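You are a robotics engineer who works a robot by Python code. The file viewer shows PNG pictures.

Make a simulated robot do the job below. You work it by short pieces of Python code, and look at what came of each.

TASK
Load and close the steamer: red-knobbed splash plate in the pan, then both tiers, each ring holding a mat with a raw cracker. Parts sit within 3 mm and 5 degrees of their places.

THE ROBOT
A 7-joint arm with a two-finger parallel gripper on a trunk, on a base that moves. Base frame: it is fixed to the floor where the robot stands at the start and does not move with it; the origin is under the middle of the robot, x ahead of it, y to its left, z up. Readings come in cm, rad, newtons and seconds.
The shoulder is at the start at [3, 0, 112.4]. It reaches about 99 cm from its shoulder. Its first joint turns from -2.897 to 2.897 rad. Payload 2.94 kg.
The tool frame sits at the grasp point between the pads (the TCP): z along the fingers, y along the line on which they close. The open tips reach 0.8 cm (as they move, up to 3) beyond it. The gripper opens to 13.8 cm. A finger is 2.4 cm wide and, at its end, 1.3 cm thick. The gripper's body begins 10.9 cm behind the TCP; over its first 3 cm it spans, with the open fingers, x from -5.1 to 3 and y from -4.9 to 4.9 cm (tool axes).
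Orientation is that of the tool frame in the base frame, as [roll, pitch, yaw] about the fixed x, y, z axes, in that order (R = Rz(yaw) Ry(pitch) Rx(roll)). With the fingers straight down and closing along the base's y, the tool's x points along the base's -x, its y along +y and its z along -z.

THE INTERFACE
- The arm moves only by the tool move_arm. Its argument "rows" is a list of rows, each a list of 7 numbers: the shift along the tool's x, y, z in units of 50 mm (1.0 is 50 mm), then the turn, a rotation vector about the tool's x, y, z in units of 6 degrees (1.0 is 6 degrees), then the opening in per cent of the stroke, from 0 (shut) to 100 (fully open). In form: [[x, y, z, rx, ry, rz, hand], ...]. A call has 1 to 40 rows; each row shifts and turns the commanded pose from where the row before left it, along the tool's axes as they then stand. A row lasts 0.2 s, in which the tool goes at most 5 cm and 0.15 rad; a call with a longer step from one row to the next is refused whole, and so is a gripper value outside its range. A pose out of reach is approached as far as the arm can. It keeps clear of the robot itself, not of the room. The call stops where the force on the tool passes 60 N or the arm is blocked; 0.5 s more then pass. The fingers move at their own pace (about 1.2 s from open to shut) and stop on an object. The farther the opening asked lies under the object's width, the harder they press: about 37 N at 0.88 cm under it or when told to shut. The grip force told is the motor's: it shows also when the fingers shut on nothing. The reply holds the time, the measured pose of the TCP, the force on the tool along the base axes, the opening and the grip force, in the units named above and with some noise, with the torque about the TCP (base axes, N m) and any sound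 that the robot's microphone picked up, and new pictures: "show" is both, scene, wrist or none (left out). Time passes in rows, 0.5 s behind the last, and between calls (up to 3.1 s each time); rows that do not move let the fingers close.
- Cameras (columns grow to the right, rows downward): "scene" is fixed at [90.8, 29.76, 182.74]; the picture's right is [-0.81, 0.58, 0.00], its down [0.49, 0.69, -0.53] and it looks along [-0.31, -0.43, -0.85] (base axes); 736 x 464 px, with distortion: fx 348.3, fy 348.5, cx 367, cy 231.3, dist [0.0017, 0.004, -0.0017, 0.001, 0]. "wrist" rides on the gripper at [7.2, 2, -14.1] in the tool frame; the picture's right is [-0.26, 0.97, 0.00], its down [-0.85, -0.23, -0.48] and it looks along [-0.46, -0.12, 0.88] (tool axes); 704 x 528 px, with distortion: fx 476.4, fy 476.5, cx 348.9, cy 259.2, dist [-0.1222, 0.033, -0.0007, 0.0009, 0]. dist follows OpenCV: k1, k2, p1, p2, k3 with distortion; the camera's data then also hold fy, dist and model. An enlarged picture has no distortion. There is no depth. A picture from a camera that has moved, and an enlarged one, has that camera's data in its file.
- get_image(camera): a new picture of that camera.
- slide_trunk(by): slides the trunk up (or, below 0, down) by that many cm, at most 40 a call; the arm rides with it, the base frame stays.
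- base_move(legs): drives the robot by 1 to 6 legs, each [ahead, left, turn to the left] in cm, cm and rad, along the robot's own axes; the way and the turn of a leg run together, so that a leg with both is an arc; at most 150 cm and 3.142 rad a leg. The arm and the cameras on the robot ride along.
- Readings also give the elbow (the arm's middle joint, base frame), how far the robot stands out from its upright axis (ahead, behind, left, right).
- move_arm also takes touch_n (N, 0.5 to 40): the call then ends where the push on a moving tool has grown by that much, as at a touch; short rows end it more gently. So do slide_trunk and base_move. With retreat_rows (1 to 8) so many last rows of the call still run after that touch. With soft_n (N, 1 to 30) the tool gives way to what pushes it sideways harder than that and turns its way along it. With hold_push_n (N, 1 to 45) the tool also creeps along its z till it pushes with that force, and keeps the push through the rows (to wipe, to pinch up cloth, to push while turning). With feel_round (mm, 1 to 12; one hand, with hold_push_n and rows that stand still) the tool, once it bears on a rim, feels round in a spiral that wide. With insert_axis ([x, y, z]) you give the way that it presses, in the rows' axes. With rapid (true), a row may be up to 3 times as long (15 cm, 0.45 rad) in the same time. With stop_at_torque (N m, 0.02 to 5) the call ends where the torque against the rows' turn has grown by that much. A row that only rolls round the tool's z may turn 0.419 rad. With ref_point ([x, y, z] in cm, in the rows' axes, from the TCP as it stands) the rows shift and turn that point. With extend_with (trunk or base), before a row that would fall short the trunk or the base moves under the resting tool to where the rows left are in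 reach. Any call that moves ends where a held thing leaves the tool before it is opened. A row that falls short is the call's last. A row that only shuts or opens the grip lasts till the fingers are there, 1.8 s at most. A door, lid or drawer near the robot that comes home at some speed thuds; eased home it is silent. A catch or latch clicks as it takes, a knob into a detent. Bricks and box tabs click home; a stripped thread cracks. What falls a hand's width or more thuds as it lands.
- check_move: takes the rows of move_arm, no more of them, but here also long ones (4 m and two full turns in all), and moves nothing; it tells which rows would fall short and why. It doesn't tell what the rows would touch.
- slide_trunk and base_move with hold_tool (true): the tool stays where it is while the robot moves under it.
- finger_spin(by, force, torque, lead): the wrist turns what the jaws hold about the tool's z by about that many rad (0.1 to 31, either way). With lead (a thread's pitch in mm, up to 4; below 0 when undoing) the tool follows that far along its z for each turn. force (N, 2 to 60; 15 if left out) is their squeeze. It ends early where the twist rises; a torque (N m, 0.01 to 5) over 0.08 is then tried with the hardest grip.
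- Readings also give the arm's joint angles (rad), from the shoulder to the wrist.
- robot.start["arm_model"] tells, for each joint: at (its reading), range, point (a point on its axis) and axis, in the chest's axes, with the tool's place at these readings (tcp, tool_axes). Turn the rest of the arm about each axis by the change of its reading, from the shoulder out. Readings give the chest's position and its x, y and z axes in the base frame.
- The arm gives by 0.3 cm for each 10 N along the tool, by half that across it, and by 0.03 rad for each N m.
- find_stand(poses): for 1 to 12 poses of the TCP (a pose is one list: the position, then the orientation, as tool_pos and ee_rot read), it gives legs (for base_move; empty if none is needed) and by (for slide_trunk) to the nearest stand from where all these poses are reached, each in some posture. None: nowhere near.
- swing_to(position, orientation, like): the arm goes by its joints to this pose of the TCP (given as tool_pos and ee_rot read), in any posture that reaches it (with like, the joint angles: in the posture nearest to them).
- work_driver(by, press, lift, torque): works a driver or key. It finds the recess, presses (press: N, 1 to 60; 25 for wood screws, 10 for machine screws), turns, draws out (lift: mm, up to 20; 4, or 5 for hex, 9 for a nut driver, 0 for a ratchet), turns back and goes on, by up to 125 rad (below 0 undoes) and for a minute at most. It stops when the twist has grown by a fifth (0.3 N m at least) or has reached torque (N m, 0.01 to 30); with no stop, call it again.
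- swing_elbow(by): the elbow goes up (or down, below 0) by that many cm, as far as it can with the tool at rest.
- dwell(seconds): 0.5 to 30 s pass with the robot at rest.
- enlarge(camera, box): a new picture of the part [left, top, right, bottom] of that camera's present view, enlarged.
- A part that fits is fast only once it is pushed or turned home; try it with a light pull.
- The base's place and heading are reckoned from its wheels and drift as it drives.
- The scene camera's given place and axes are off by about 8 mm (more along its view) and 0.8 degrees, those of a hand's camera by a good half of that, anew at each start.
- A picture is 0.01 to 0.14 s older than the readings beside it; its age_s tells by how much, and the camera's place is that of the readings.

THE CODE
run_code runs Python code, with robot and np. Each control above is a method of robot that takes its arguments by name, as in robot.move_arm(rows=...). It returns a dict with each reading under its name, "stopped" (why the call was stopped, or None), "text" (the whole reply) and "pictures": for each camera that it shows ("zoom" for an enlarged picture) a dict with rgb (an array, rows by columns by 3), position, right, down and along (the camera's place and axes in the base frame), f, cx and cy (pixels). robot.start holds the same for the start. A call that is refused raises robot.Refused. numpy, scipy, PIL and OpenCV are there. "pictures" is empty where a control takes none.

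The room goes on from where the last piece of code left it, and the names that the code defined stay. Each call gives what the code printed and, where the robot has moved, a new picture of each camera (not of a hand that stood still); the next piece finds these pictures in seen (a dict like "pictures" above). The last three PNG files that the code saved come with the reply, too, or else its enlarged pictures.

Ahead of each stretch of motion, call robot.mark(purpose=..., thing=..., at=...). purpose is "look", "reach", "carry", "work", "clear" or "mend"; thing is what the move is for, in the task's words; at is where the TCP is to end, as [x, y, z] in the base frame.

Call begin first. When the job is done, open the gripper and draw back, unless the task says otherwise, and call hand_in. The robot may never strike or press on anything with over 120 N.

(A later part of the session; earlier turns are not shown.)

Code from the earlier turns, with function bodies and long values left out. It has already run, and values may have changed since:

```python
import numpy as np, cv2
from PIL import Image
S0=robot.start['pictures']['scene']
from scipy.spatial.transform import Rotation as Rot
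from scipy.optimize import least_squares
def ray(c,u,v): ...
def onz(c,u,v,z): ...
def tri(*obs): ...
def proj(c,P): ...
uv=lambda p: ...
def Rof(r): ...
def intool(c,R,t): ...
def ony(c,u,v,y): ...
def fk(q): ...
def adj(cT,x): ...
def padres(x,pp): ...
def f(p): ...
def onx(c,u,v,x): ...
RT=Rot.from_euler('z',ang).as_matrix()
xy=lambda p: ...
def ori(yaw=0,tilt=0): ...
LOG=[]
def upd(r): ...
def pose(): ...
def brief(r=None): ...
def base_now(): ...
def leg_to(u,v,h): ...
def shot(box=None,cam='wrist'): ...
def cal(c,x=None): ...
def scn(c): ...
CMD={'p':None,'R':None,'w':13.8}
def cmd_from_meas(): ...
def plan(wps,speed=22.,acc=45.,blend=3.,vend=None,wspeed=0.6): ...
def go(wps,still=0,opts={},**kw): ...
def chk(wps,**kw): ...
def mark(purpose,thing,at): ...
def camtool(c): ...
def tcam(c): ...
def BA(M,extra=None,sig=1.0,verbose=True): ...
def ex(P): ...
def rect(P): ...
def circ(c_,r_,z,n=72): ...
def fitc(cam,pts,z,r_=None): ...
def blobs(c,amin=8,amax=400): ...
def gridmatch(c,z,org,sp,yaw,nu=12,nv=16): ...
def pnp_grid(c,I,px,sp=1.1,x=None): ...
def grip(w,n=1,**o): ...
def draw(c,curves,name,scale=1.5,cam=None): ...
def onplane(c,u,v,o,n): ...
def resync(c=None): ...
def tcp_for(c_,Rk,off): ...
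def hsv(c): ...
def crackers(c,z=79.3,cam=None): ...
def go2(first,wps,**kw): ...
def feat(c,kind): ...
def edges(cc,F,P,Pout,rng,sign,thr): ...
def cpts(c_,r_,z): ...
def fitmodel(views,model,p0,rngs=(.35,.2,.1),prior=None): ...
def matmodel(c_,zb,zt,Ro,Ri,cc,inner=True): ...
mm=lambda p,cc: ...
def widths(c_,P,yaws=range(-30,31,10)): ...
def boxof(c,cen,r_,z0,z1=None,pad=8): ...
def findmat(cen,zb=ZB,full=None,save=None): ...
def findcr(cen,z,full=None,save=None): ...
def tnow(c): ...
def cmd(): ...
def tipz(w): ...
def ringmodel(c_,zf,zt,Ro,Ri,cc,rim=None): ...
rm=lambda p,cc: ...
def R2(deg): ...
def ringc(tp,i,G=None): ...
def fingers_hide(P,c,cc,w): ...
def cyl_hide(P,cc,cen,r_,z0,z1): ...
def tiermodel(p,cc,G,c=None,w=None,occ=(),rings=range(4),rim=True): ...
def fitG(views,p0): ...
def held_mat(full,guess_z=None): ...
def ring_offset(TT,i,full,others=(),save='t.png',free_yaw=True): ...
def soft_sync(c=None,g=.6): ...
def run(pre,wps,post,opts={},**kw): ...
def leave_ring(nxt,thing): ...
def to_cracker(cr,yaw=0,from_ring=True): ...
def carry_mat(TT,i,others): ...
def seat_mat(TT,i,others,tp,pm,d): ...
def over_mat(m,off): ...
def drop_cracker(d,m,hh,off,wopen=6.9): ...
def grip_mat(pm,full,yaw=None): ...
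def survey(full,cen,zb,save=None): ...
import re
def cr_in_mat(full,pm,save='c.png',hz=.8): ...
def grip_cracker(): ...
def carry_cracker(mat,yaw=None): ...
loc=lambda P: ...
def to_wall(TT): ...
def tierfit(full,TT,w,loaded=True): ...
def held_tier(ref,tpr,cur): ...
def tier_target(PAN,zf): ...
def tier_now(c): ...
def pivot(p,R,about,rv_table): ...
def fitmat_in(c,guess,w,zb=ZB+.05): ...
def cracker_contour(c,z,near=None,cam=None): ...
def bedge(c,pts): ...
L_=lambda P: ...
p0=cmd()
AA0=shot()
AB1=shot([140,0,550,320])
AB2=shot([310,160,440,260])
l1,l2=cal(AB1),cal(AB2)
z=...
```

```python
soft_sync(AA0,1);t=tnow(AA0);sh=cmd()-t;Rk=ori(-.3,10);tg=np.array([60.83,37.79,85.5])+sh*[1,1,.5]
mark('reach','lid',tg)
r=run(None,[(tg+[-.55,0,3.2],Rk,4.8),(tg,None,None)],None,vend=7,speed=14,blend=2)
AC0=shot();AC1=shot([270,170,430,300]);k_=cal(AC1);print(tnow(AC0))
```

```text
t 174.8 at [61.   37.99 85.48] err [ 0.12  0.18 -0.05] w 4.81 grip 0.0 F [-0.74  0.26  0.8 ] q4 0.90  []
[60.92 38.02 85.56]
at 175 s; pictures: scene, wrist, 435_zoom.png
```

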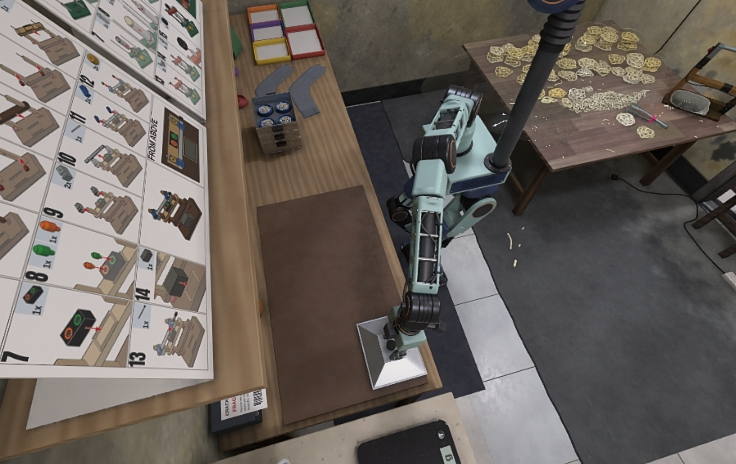

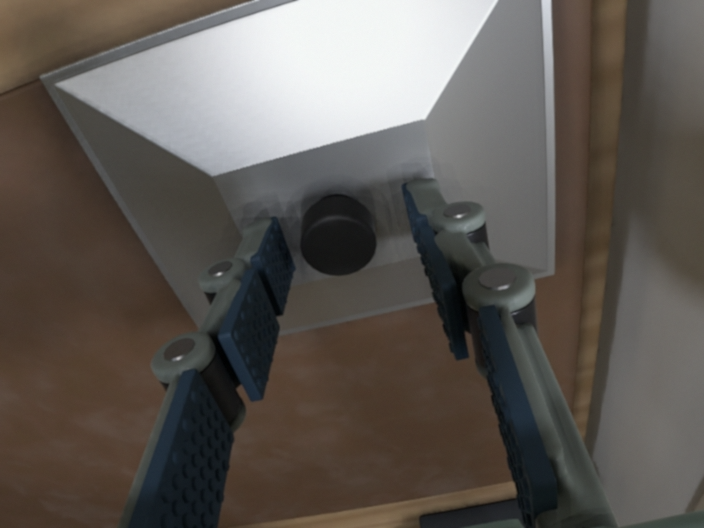

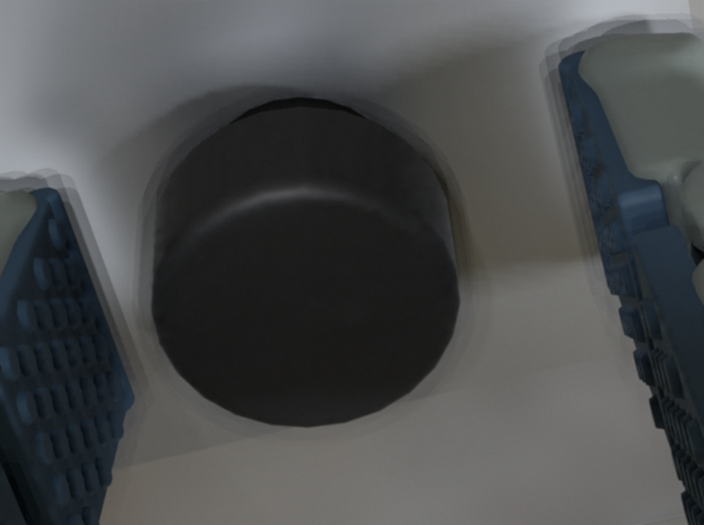

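```python
r=grip(1.5);assert 2.4<r['width']<3.1
AD0=shot();AD1=shot([20,40,140,130]);AD2=shot([490,220,600,305]);AD3=shot([20,0,600,360])
soft_sync(AD0,1);p0=cmd();mark('carry','lid',(80.1,-60.7,97.7))
r=run(None,[(p0+[0,-.5,7],None,None),((62,-5,101),None,None),((68,-44.5,101),None,None)],None,blend=[3.5,15],speed=20,acc=30)
AE0=shot();AE1=shot([0,220,230,460]);AE2=shot([270,340,400,440])
```

```text
t 175.5 uvz [61.01 37.96 85.47] roll,tilt,yaw [-0.15  9.91 -0.14] w 2.82 grip 37.1 F [-0.48 -0.71 -0.5 ] T [-0.03  0.01 -0.02] stop None
    ['mean force: [-0.11, -0.35, -0.17]', 'joint angles: [-0.885, 1.159, 0.394, 0.899, -0.583, 1.093, 1.304]', "joints allow a turn about the tool's z of: [2.094, -4.363]"]
t 181.2 at [ 67.9  -44.64 100.67] err [-0.1  -0.14 -0.33] w 2.82 grip 37.2 F [-0.09 -0.04 -2.1 ] q4 1.79  []
at 181 s; pictures: scene, wrist, 441_zoom.png, 444_zoom.png, 445_zoom.png
```

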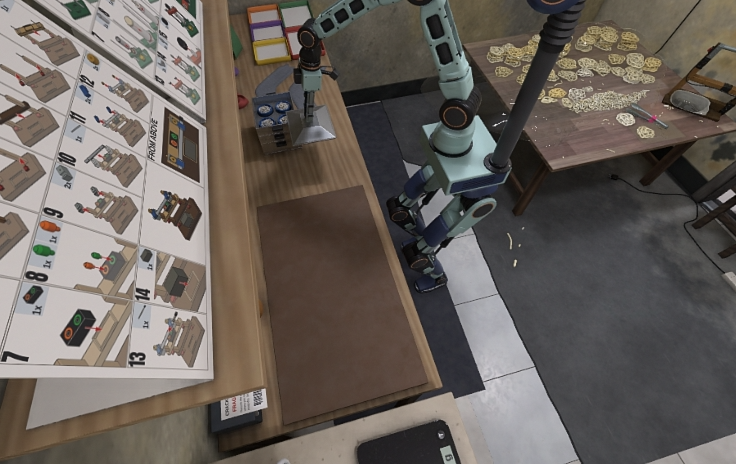

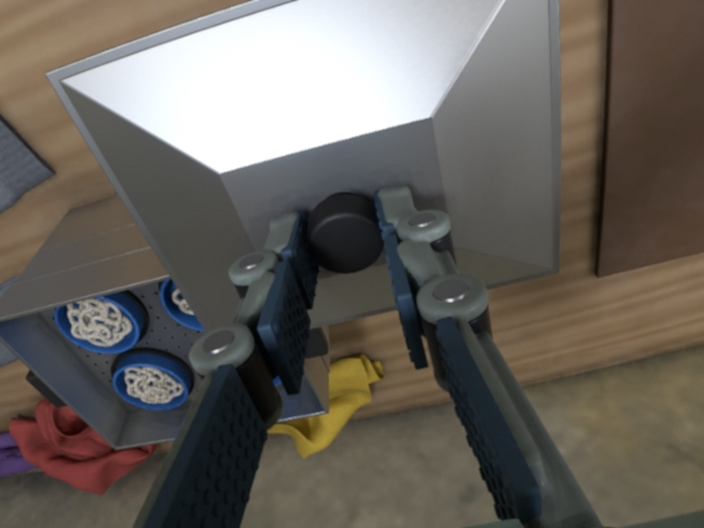

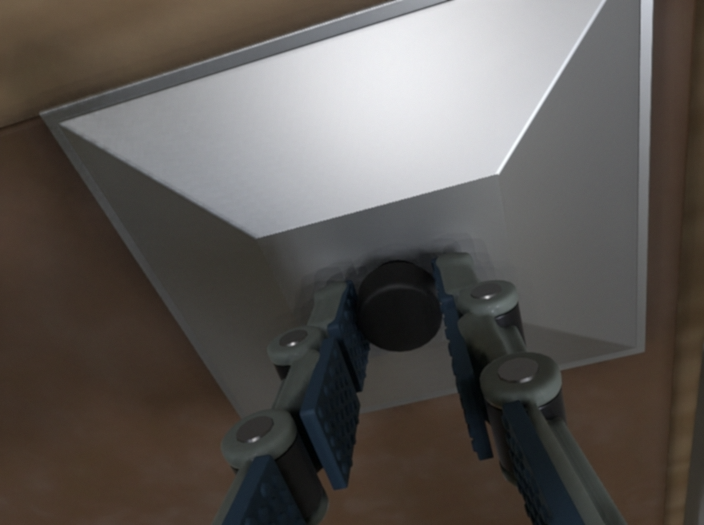

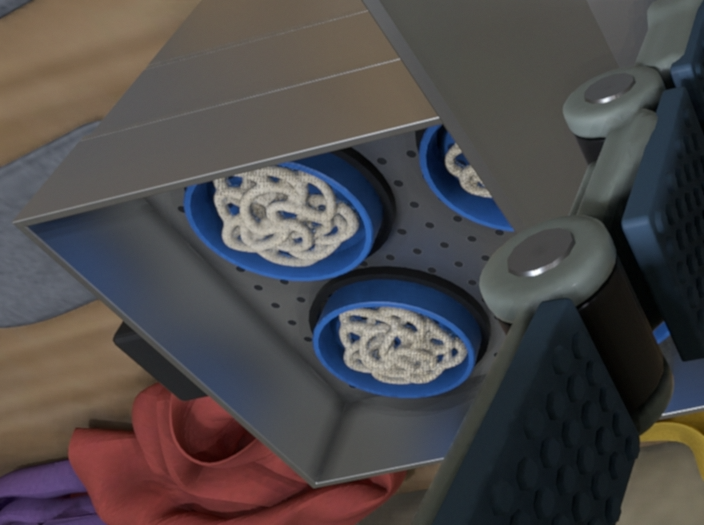

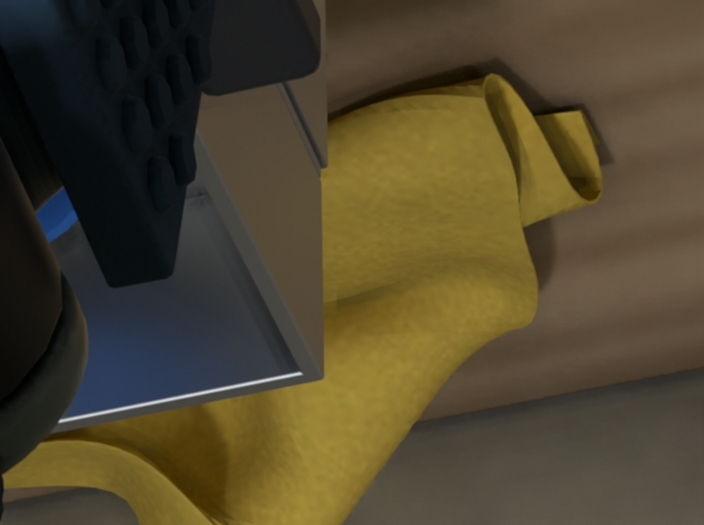

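```python
AF1=shot([20,40,140,130]);AF2=shot([490,220,600,305]);AF3=shot([20,0,600,360])
```

```text
at 181 s; pictures: 447_zoom.png, 448_zoom.png, 449_zoom.png
```

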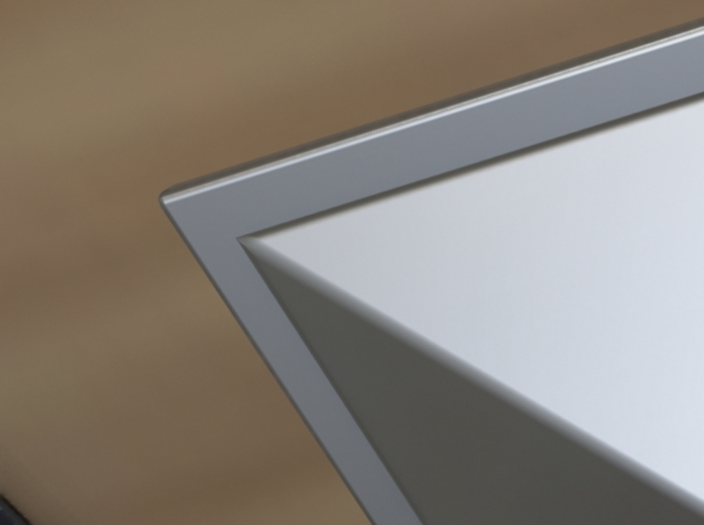

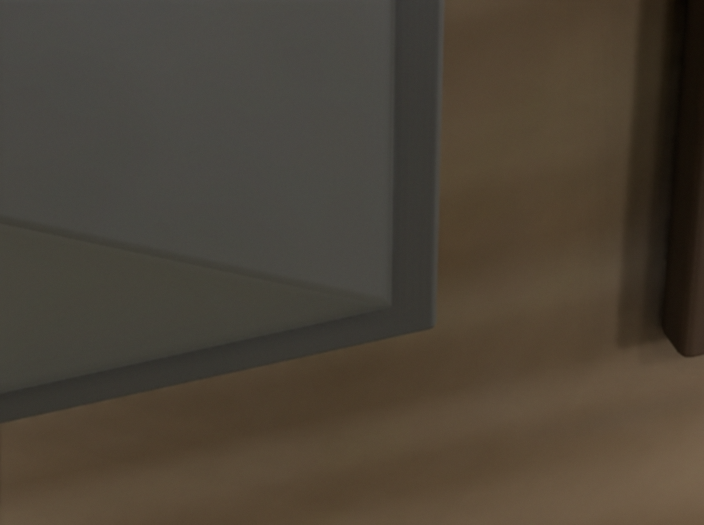

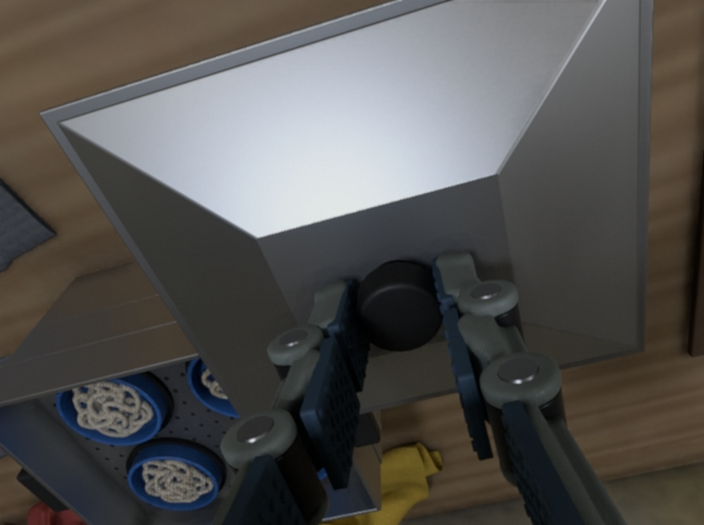

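```python
def fitrect(obs,p0,tilt=False):
    """obs: (cam,u,v,su,sv): su/sv = side of the rectangle the point lies on (0: free along that axis)"""
    def f(q):
        R=Rot.from_rotvec(np.radians([q[4],q[5],0])).as_matrix()@R2(q[3]) if tilt else R2(q[3]);res=[]
        for cc,u_,v_,su,sv in obs:
            L=(onplane(cc,u_,v_,q[:3],R[:,2])-q[:3])@R
            if su: res.append(L[0]-8*su)
            if sv: res.append(L[1]-9.5*sv)
        return np.array(res)
    s=least_squares(f,list(p0)+([0,0] if tilt else []));return s.x,np.round(s.fun,2)
e1_,e2_,a1_,a2_,a3_=[cal(c_) for c_ in (AE1,AE2,AF1,AF2,AF3)]
TP,res=fitrect([(e1_,14,222,-1,-1),(e1_,314,487,1,-1),(e2_,324,379,1,1),(e1_,435,120,-1,0)],[80.5,-60.8,91.8,-.4]);print('tier',TP,res)
lo=[(a1_,160,202,-1,-1),(a2_,435,328,1,1),(a3_,395,3,-1,0),(a3_,654,3,0,1),(a3_,238,414,0,-1),(a3_,365,413,1,0)]
LP,res=fitrect(lo,[68.3,-44.6,95,-.3]);print('lid',LP,res,fitrect(lo,LP,True))
t,R=camtool(AF1);LO=R.T@(xy(LP[:3])-t);LR=R.T@RT@R2(LP[3]);print(LO)
soft_sync(AF1,1);sh=cmd()-uv(t)
Rk=R2(TP[3]-LP[3])@CMD['R'];tg=tcp_for((TP[0],TP[1],TP[2]+1.0+.45),Rk,LO)+sh;print(tg)
r=run(None,[(tg+[0,0,1.6],Rk,None),(tg,None,None)],None,blend=1.4,speed=14,acc=25,vend=4)
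AG0=shot();AG1=shot([10,30,150,135]);AG2=shot([245,80,320,160],'scene')
```

```text
tier [ 80.6  -60.76  91.8   -0.56] [-0.   -0.01 -0.    0.01  0.01 -0.    0.  ]
lid [ 68.15 -44.65  95.04  -0.5 ] [ 0.   -0.01 -0.    0.02  0.02  0.   -0.01 -0.02] (array([ 68.15, -44.65,  95.05,  -0.5 ,   0.04,   0.09]), array([-0.  ,  0.  , -0.  ,  0.02,  0.02, -0.01, -0.01, -0.01]))
[0.61 0.03 5.8 ]
[ 80.27 -60.77  98.97]
t 184.1 at [ 80.28 -60.77  98.83] err [ 0.01 -0.   -0.14] w 2.82 grip 37.3 F [ 0.82  0.09 -3.3 ] q4 0.80  []
at 184 s; pictures: scene, wrist, 452_zoom.png, 453_zoom.png
```

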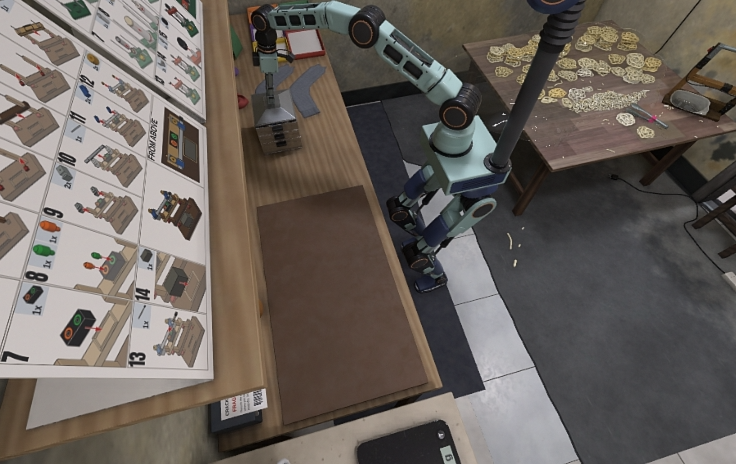

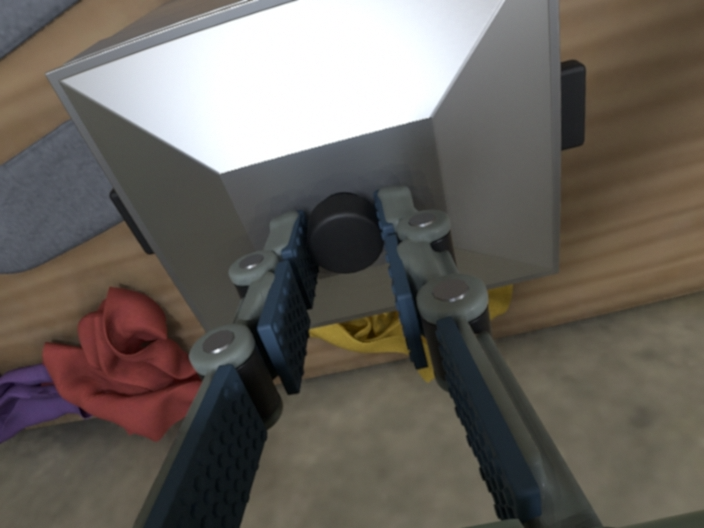

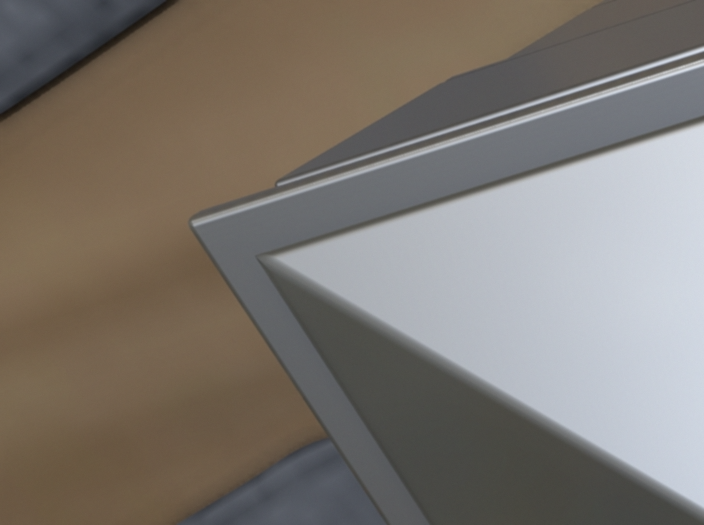

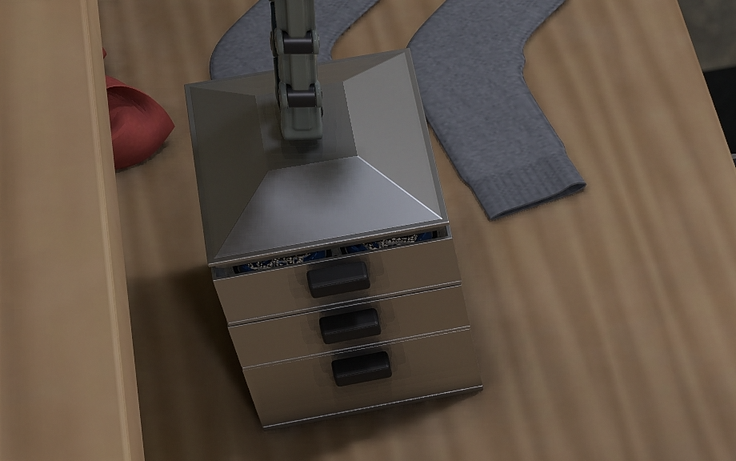

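```python
t,R=camtool(AG1);lc=uv(t+R@LO);lR=RT.T@R@LR;print(lc,np.degrees(Rot.from_matrix(lR).as_rotvec()),'reading',uv(pose()[0]+pose()[1]@LO))
g1_=cal(AG1);L_=lambda P:(P-lc)@lR
print('lid corner',L_(onz(g1_,189,223,lc[2])),'tier corner',[L_(onz(g1_,274,185,z)) for z in (91.7,91.8,91.9)],'edge',L_(onz(g1_,700,49,91.8)))
AG3=shot([90,170,190,270]);AG4=shot([520,45,630,165])
```

```text
[ 80.5  -60.73  92.99] [ 0.   -0.04 -0.58] reading [ 80.68 -60.75  93.01]
lid corner [-8.01 -9.51  0.  ] tier corner [array([-7.95, -9.43, -1.29]), array([-7.96, -9.37, -1.19]), array([-7.97, -9.31, -1.09])] edge [-7.98 -5.3  -1.19]
at 184 s; pictures: 455_zoom.png, 456_zoom.png
```

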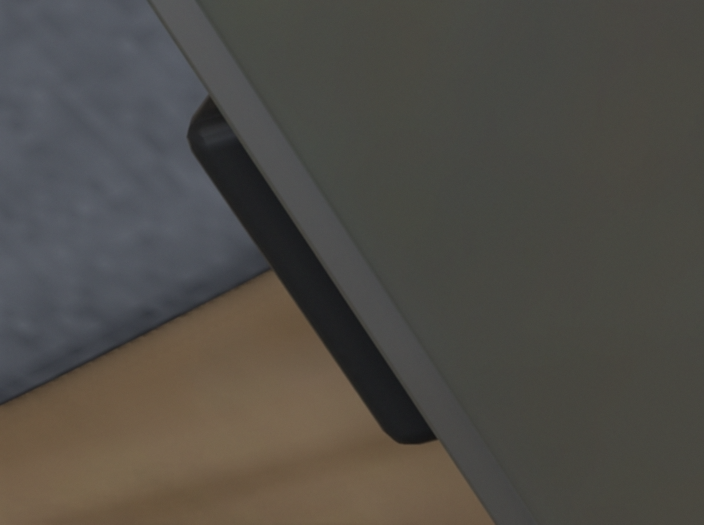

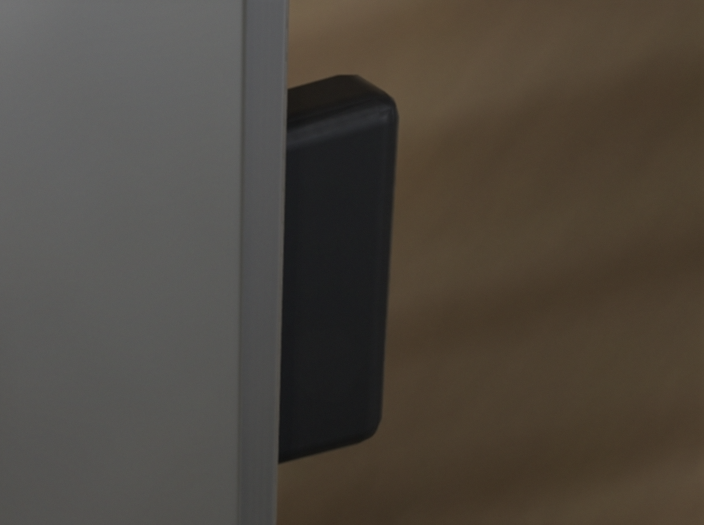

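```python
for z in (90.8,91.0):
    a_=np.array([L_(onz(cal(AG3),*p,z)) for p in [(205,175),(375,420)]]);b_=np.array([L_(onz(cal(AG4),*p,z)) for p in [(397,140),(381,410)]]);print(z,a_[:,1],b_[:,1],(a_[:,1].mean()+b_[:,1].mean())/2)
dv=float(np.clip((a_[:,1].mean()+b_[:,1].mean())/2,-.1,.15))
p0=cmd();r=run(None,[(p0+[-.02,dv,-.2],None,None),(p0+[-.02,dv,-1.5],None,None)],None,speed=2,blend=.1,opts=dict(touch_n=5));brief(r)
AH0=shot();AH1=shot([10,30,150,135]);AH2=shot([245,85,318,160],'scene')
t,R=camtool(AH1);print(uv(t+R@LO),np.degrees(Rot.from_matrix(RT.T@R@LR).as_rotvec()),'reading',uv(pose()[0]+pose()[1]@LO))
```

```text
90.8 [-11.44 -11.42] [11.56 11.57] 0.06974903199028137
91.0 [-11.31 -11.28] [11.47 11.48] 0.08869732306157196
t 185.6 at [ 80.25 -60.75  98.02] err [-0.   -0.07  0.55] w 2.82 grip 36.4 F [ 0.07 -0.19 -1.  ] q4 0.82 stopped in row 4: the force on the tool changed by as much a []
t 185.6 uvz [ 80.25 -60.75  98.02] roll,tilt,yaw [-0.15 10.03 -0.14] w 2.82 grip 36.4 F [ 0.07 -0.19 -1.  ] T [-0.01  0.02  0.  ] stop stopped in row 4: the force on the tool changed by as much as was asked; the commanded pose now lies on the row's line, as far along as the tool got
    ['joint angles: [0.716, 0.988, 0.154, 0.82, -0.028, 1.196, -0.632]', "joints allow a turn about the tool's z of: [3.84, -2.618]", "stopped in row 4: the force on the tool changed by as much as was asked; the commanded pose now lies on the row's line, as far along as the tool got"]
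[ 80.54 -60.8   91.97] [-0.05 -0.05 -0.53] reading [ 80.66 -60.73  92.2 ]
at 186 s; pictures: scene, wrist, 459_zoom.png, 460_zoom.png
```

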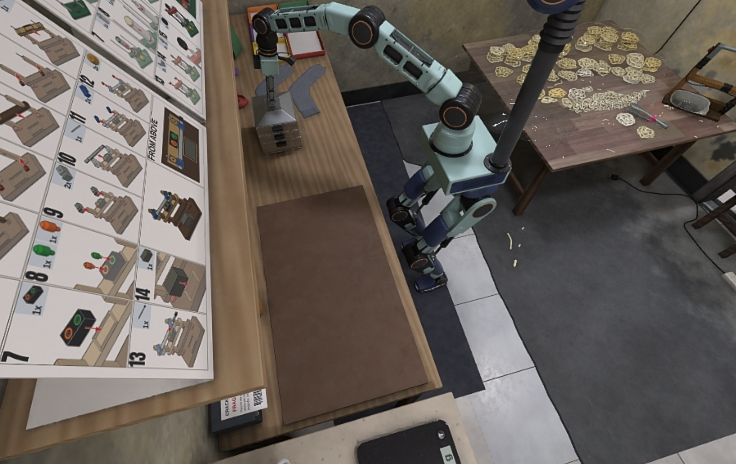

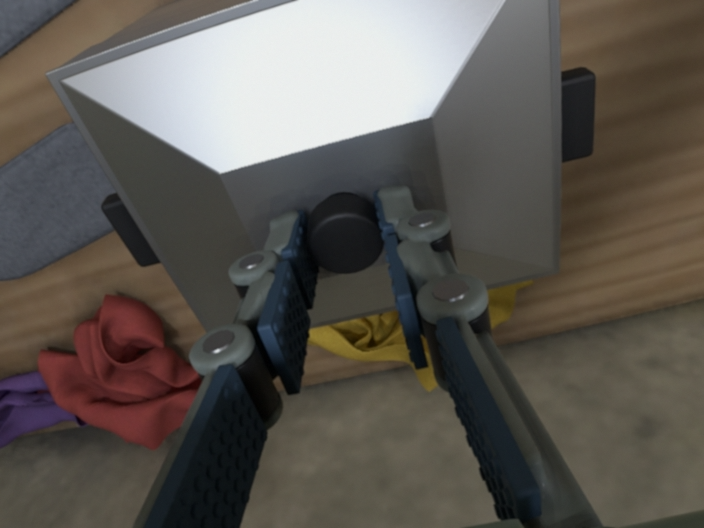

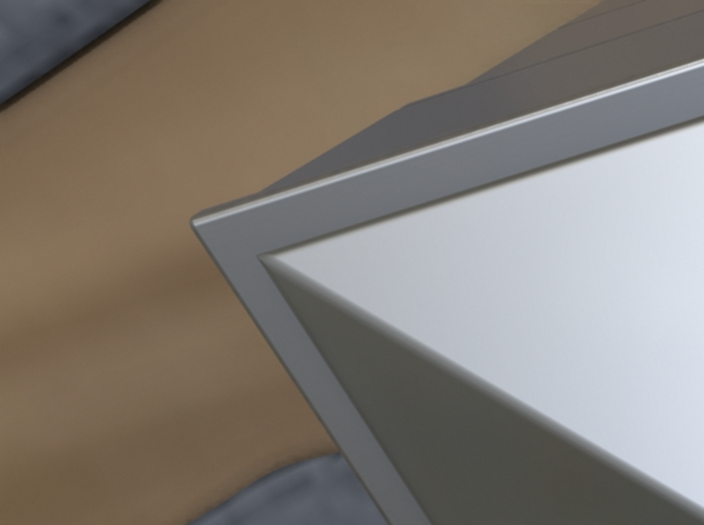

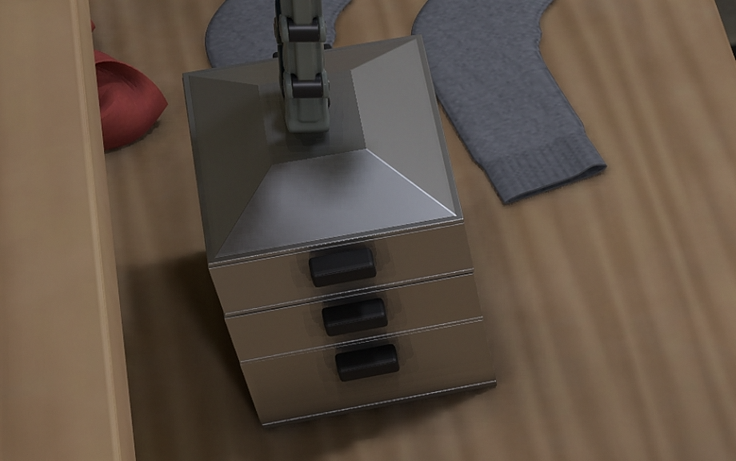

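```python
soft_sync(AH1,1);p0=cmd();mark('clear','lid',(60,-55,106))
r=run(5.0,[(p0+[-.8,0,4.2],None,None),((60,-55,106),None,13.8)],None,blend=2,speed=20)
AI0=shot();AI1=shot([245,85,318,160],'scene');cc=cal(AI0)
q=proj(cc,np.array([[80.6+a*9,-60.76+b*12,z] for a in(-1,1) for b in(-1,1) for z in(78,96)]));bx=[max(0,q[:,0].min()),max(0,q[:,1].min()),min(704,q[:,0].max()),min(528,q[:,1].max())];AI2=shot(bx)
# compare the room with the start
now=robot.get_image(camera='scene')['pictures']['scene']['rgb'].astype(float);df=np.abs(cv2.GaussianBlur(now,(0,0),1)-cv2.GaussianBlur(S0['rgb'].astype(float),(0,0),1)).max(2)
Image.fromarray(AI1['rgb']).save('f1.png');Image.fromarray(AI2['rgb']).save('f2.png');Image.fromarray(np.clip(df*5,0,255).astype(np.uint8)).save('f3.png')
print('max force seen',max(np.linalg.norm(l['wrist_force']) for l in LOG),[l['text'] for l in LOG if re.search('sound|thud|crack|click|bump',l['text'])])
```

```text
t 188.5 at [ 59.96 -54.94 106.09] err [-0.04  0.06  0.09] w 13.79 grip 0.0 F [-0.69 -0.15  0.1 ] q4 1.70  []
max force seen 4.328972164382672 []
at 188 s; pictures: scene, wrist, f1.png, f2.png, f3.png
```

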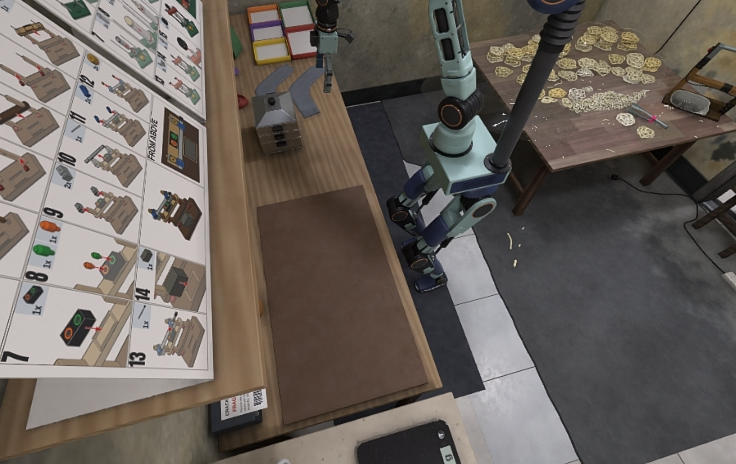

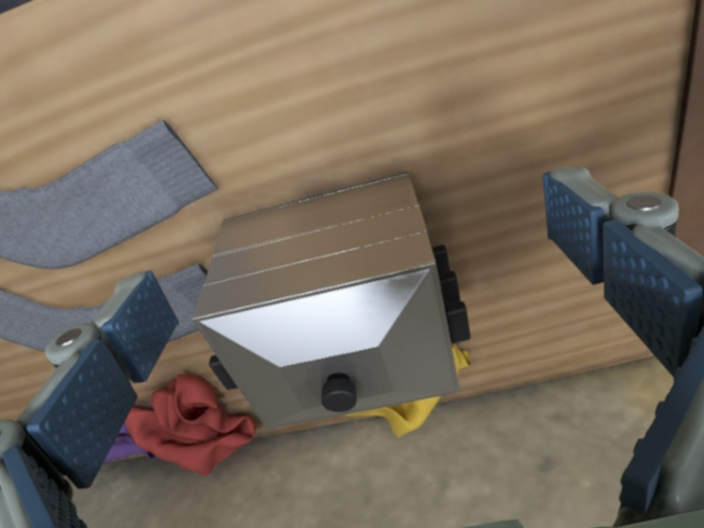

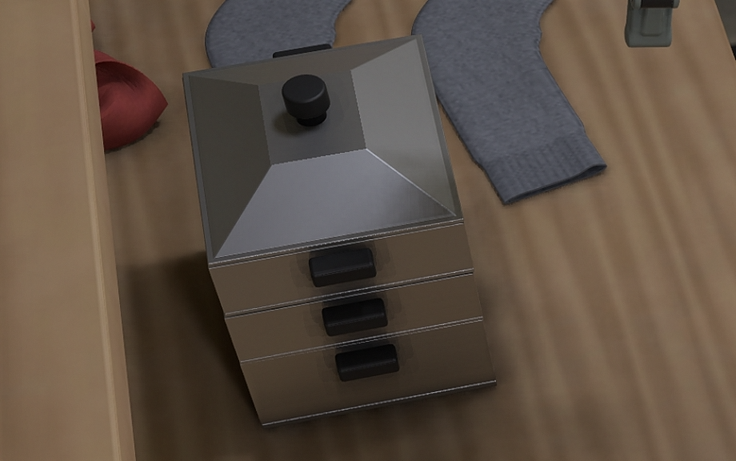

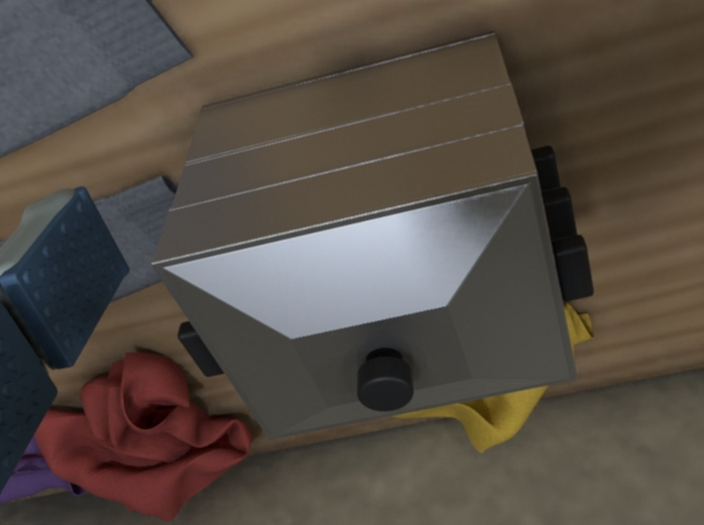

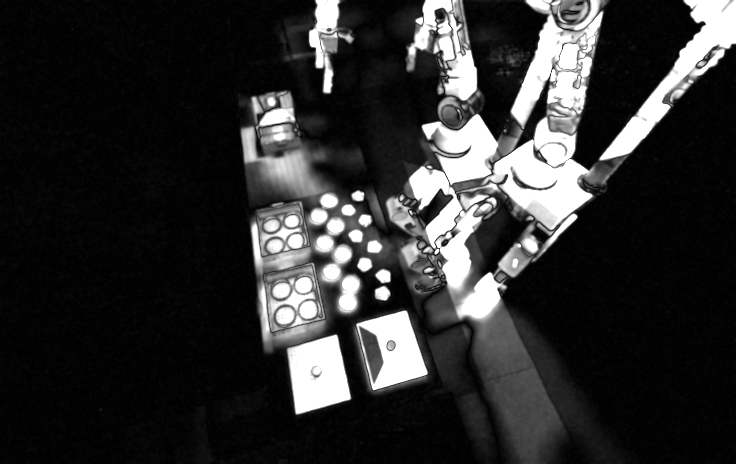

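Request:
hand_in()

```text
Handed in.
```

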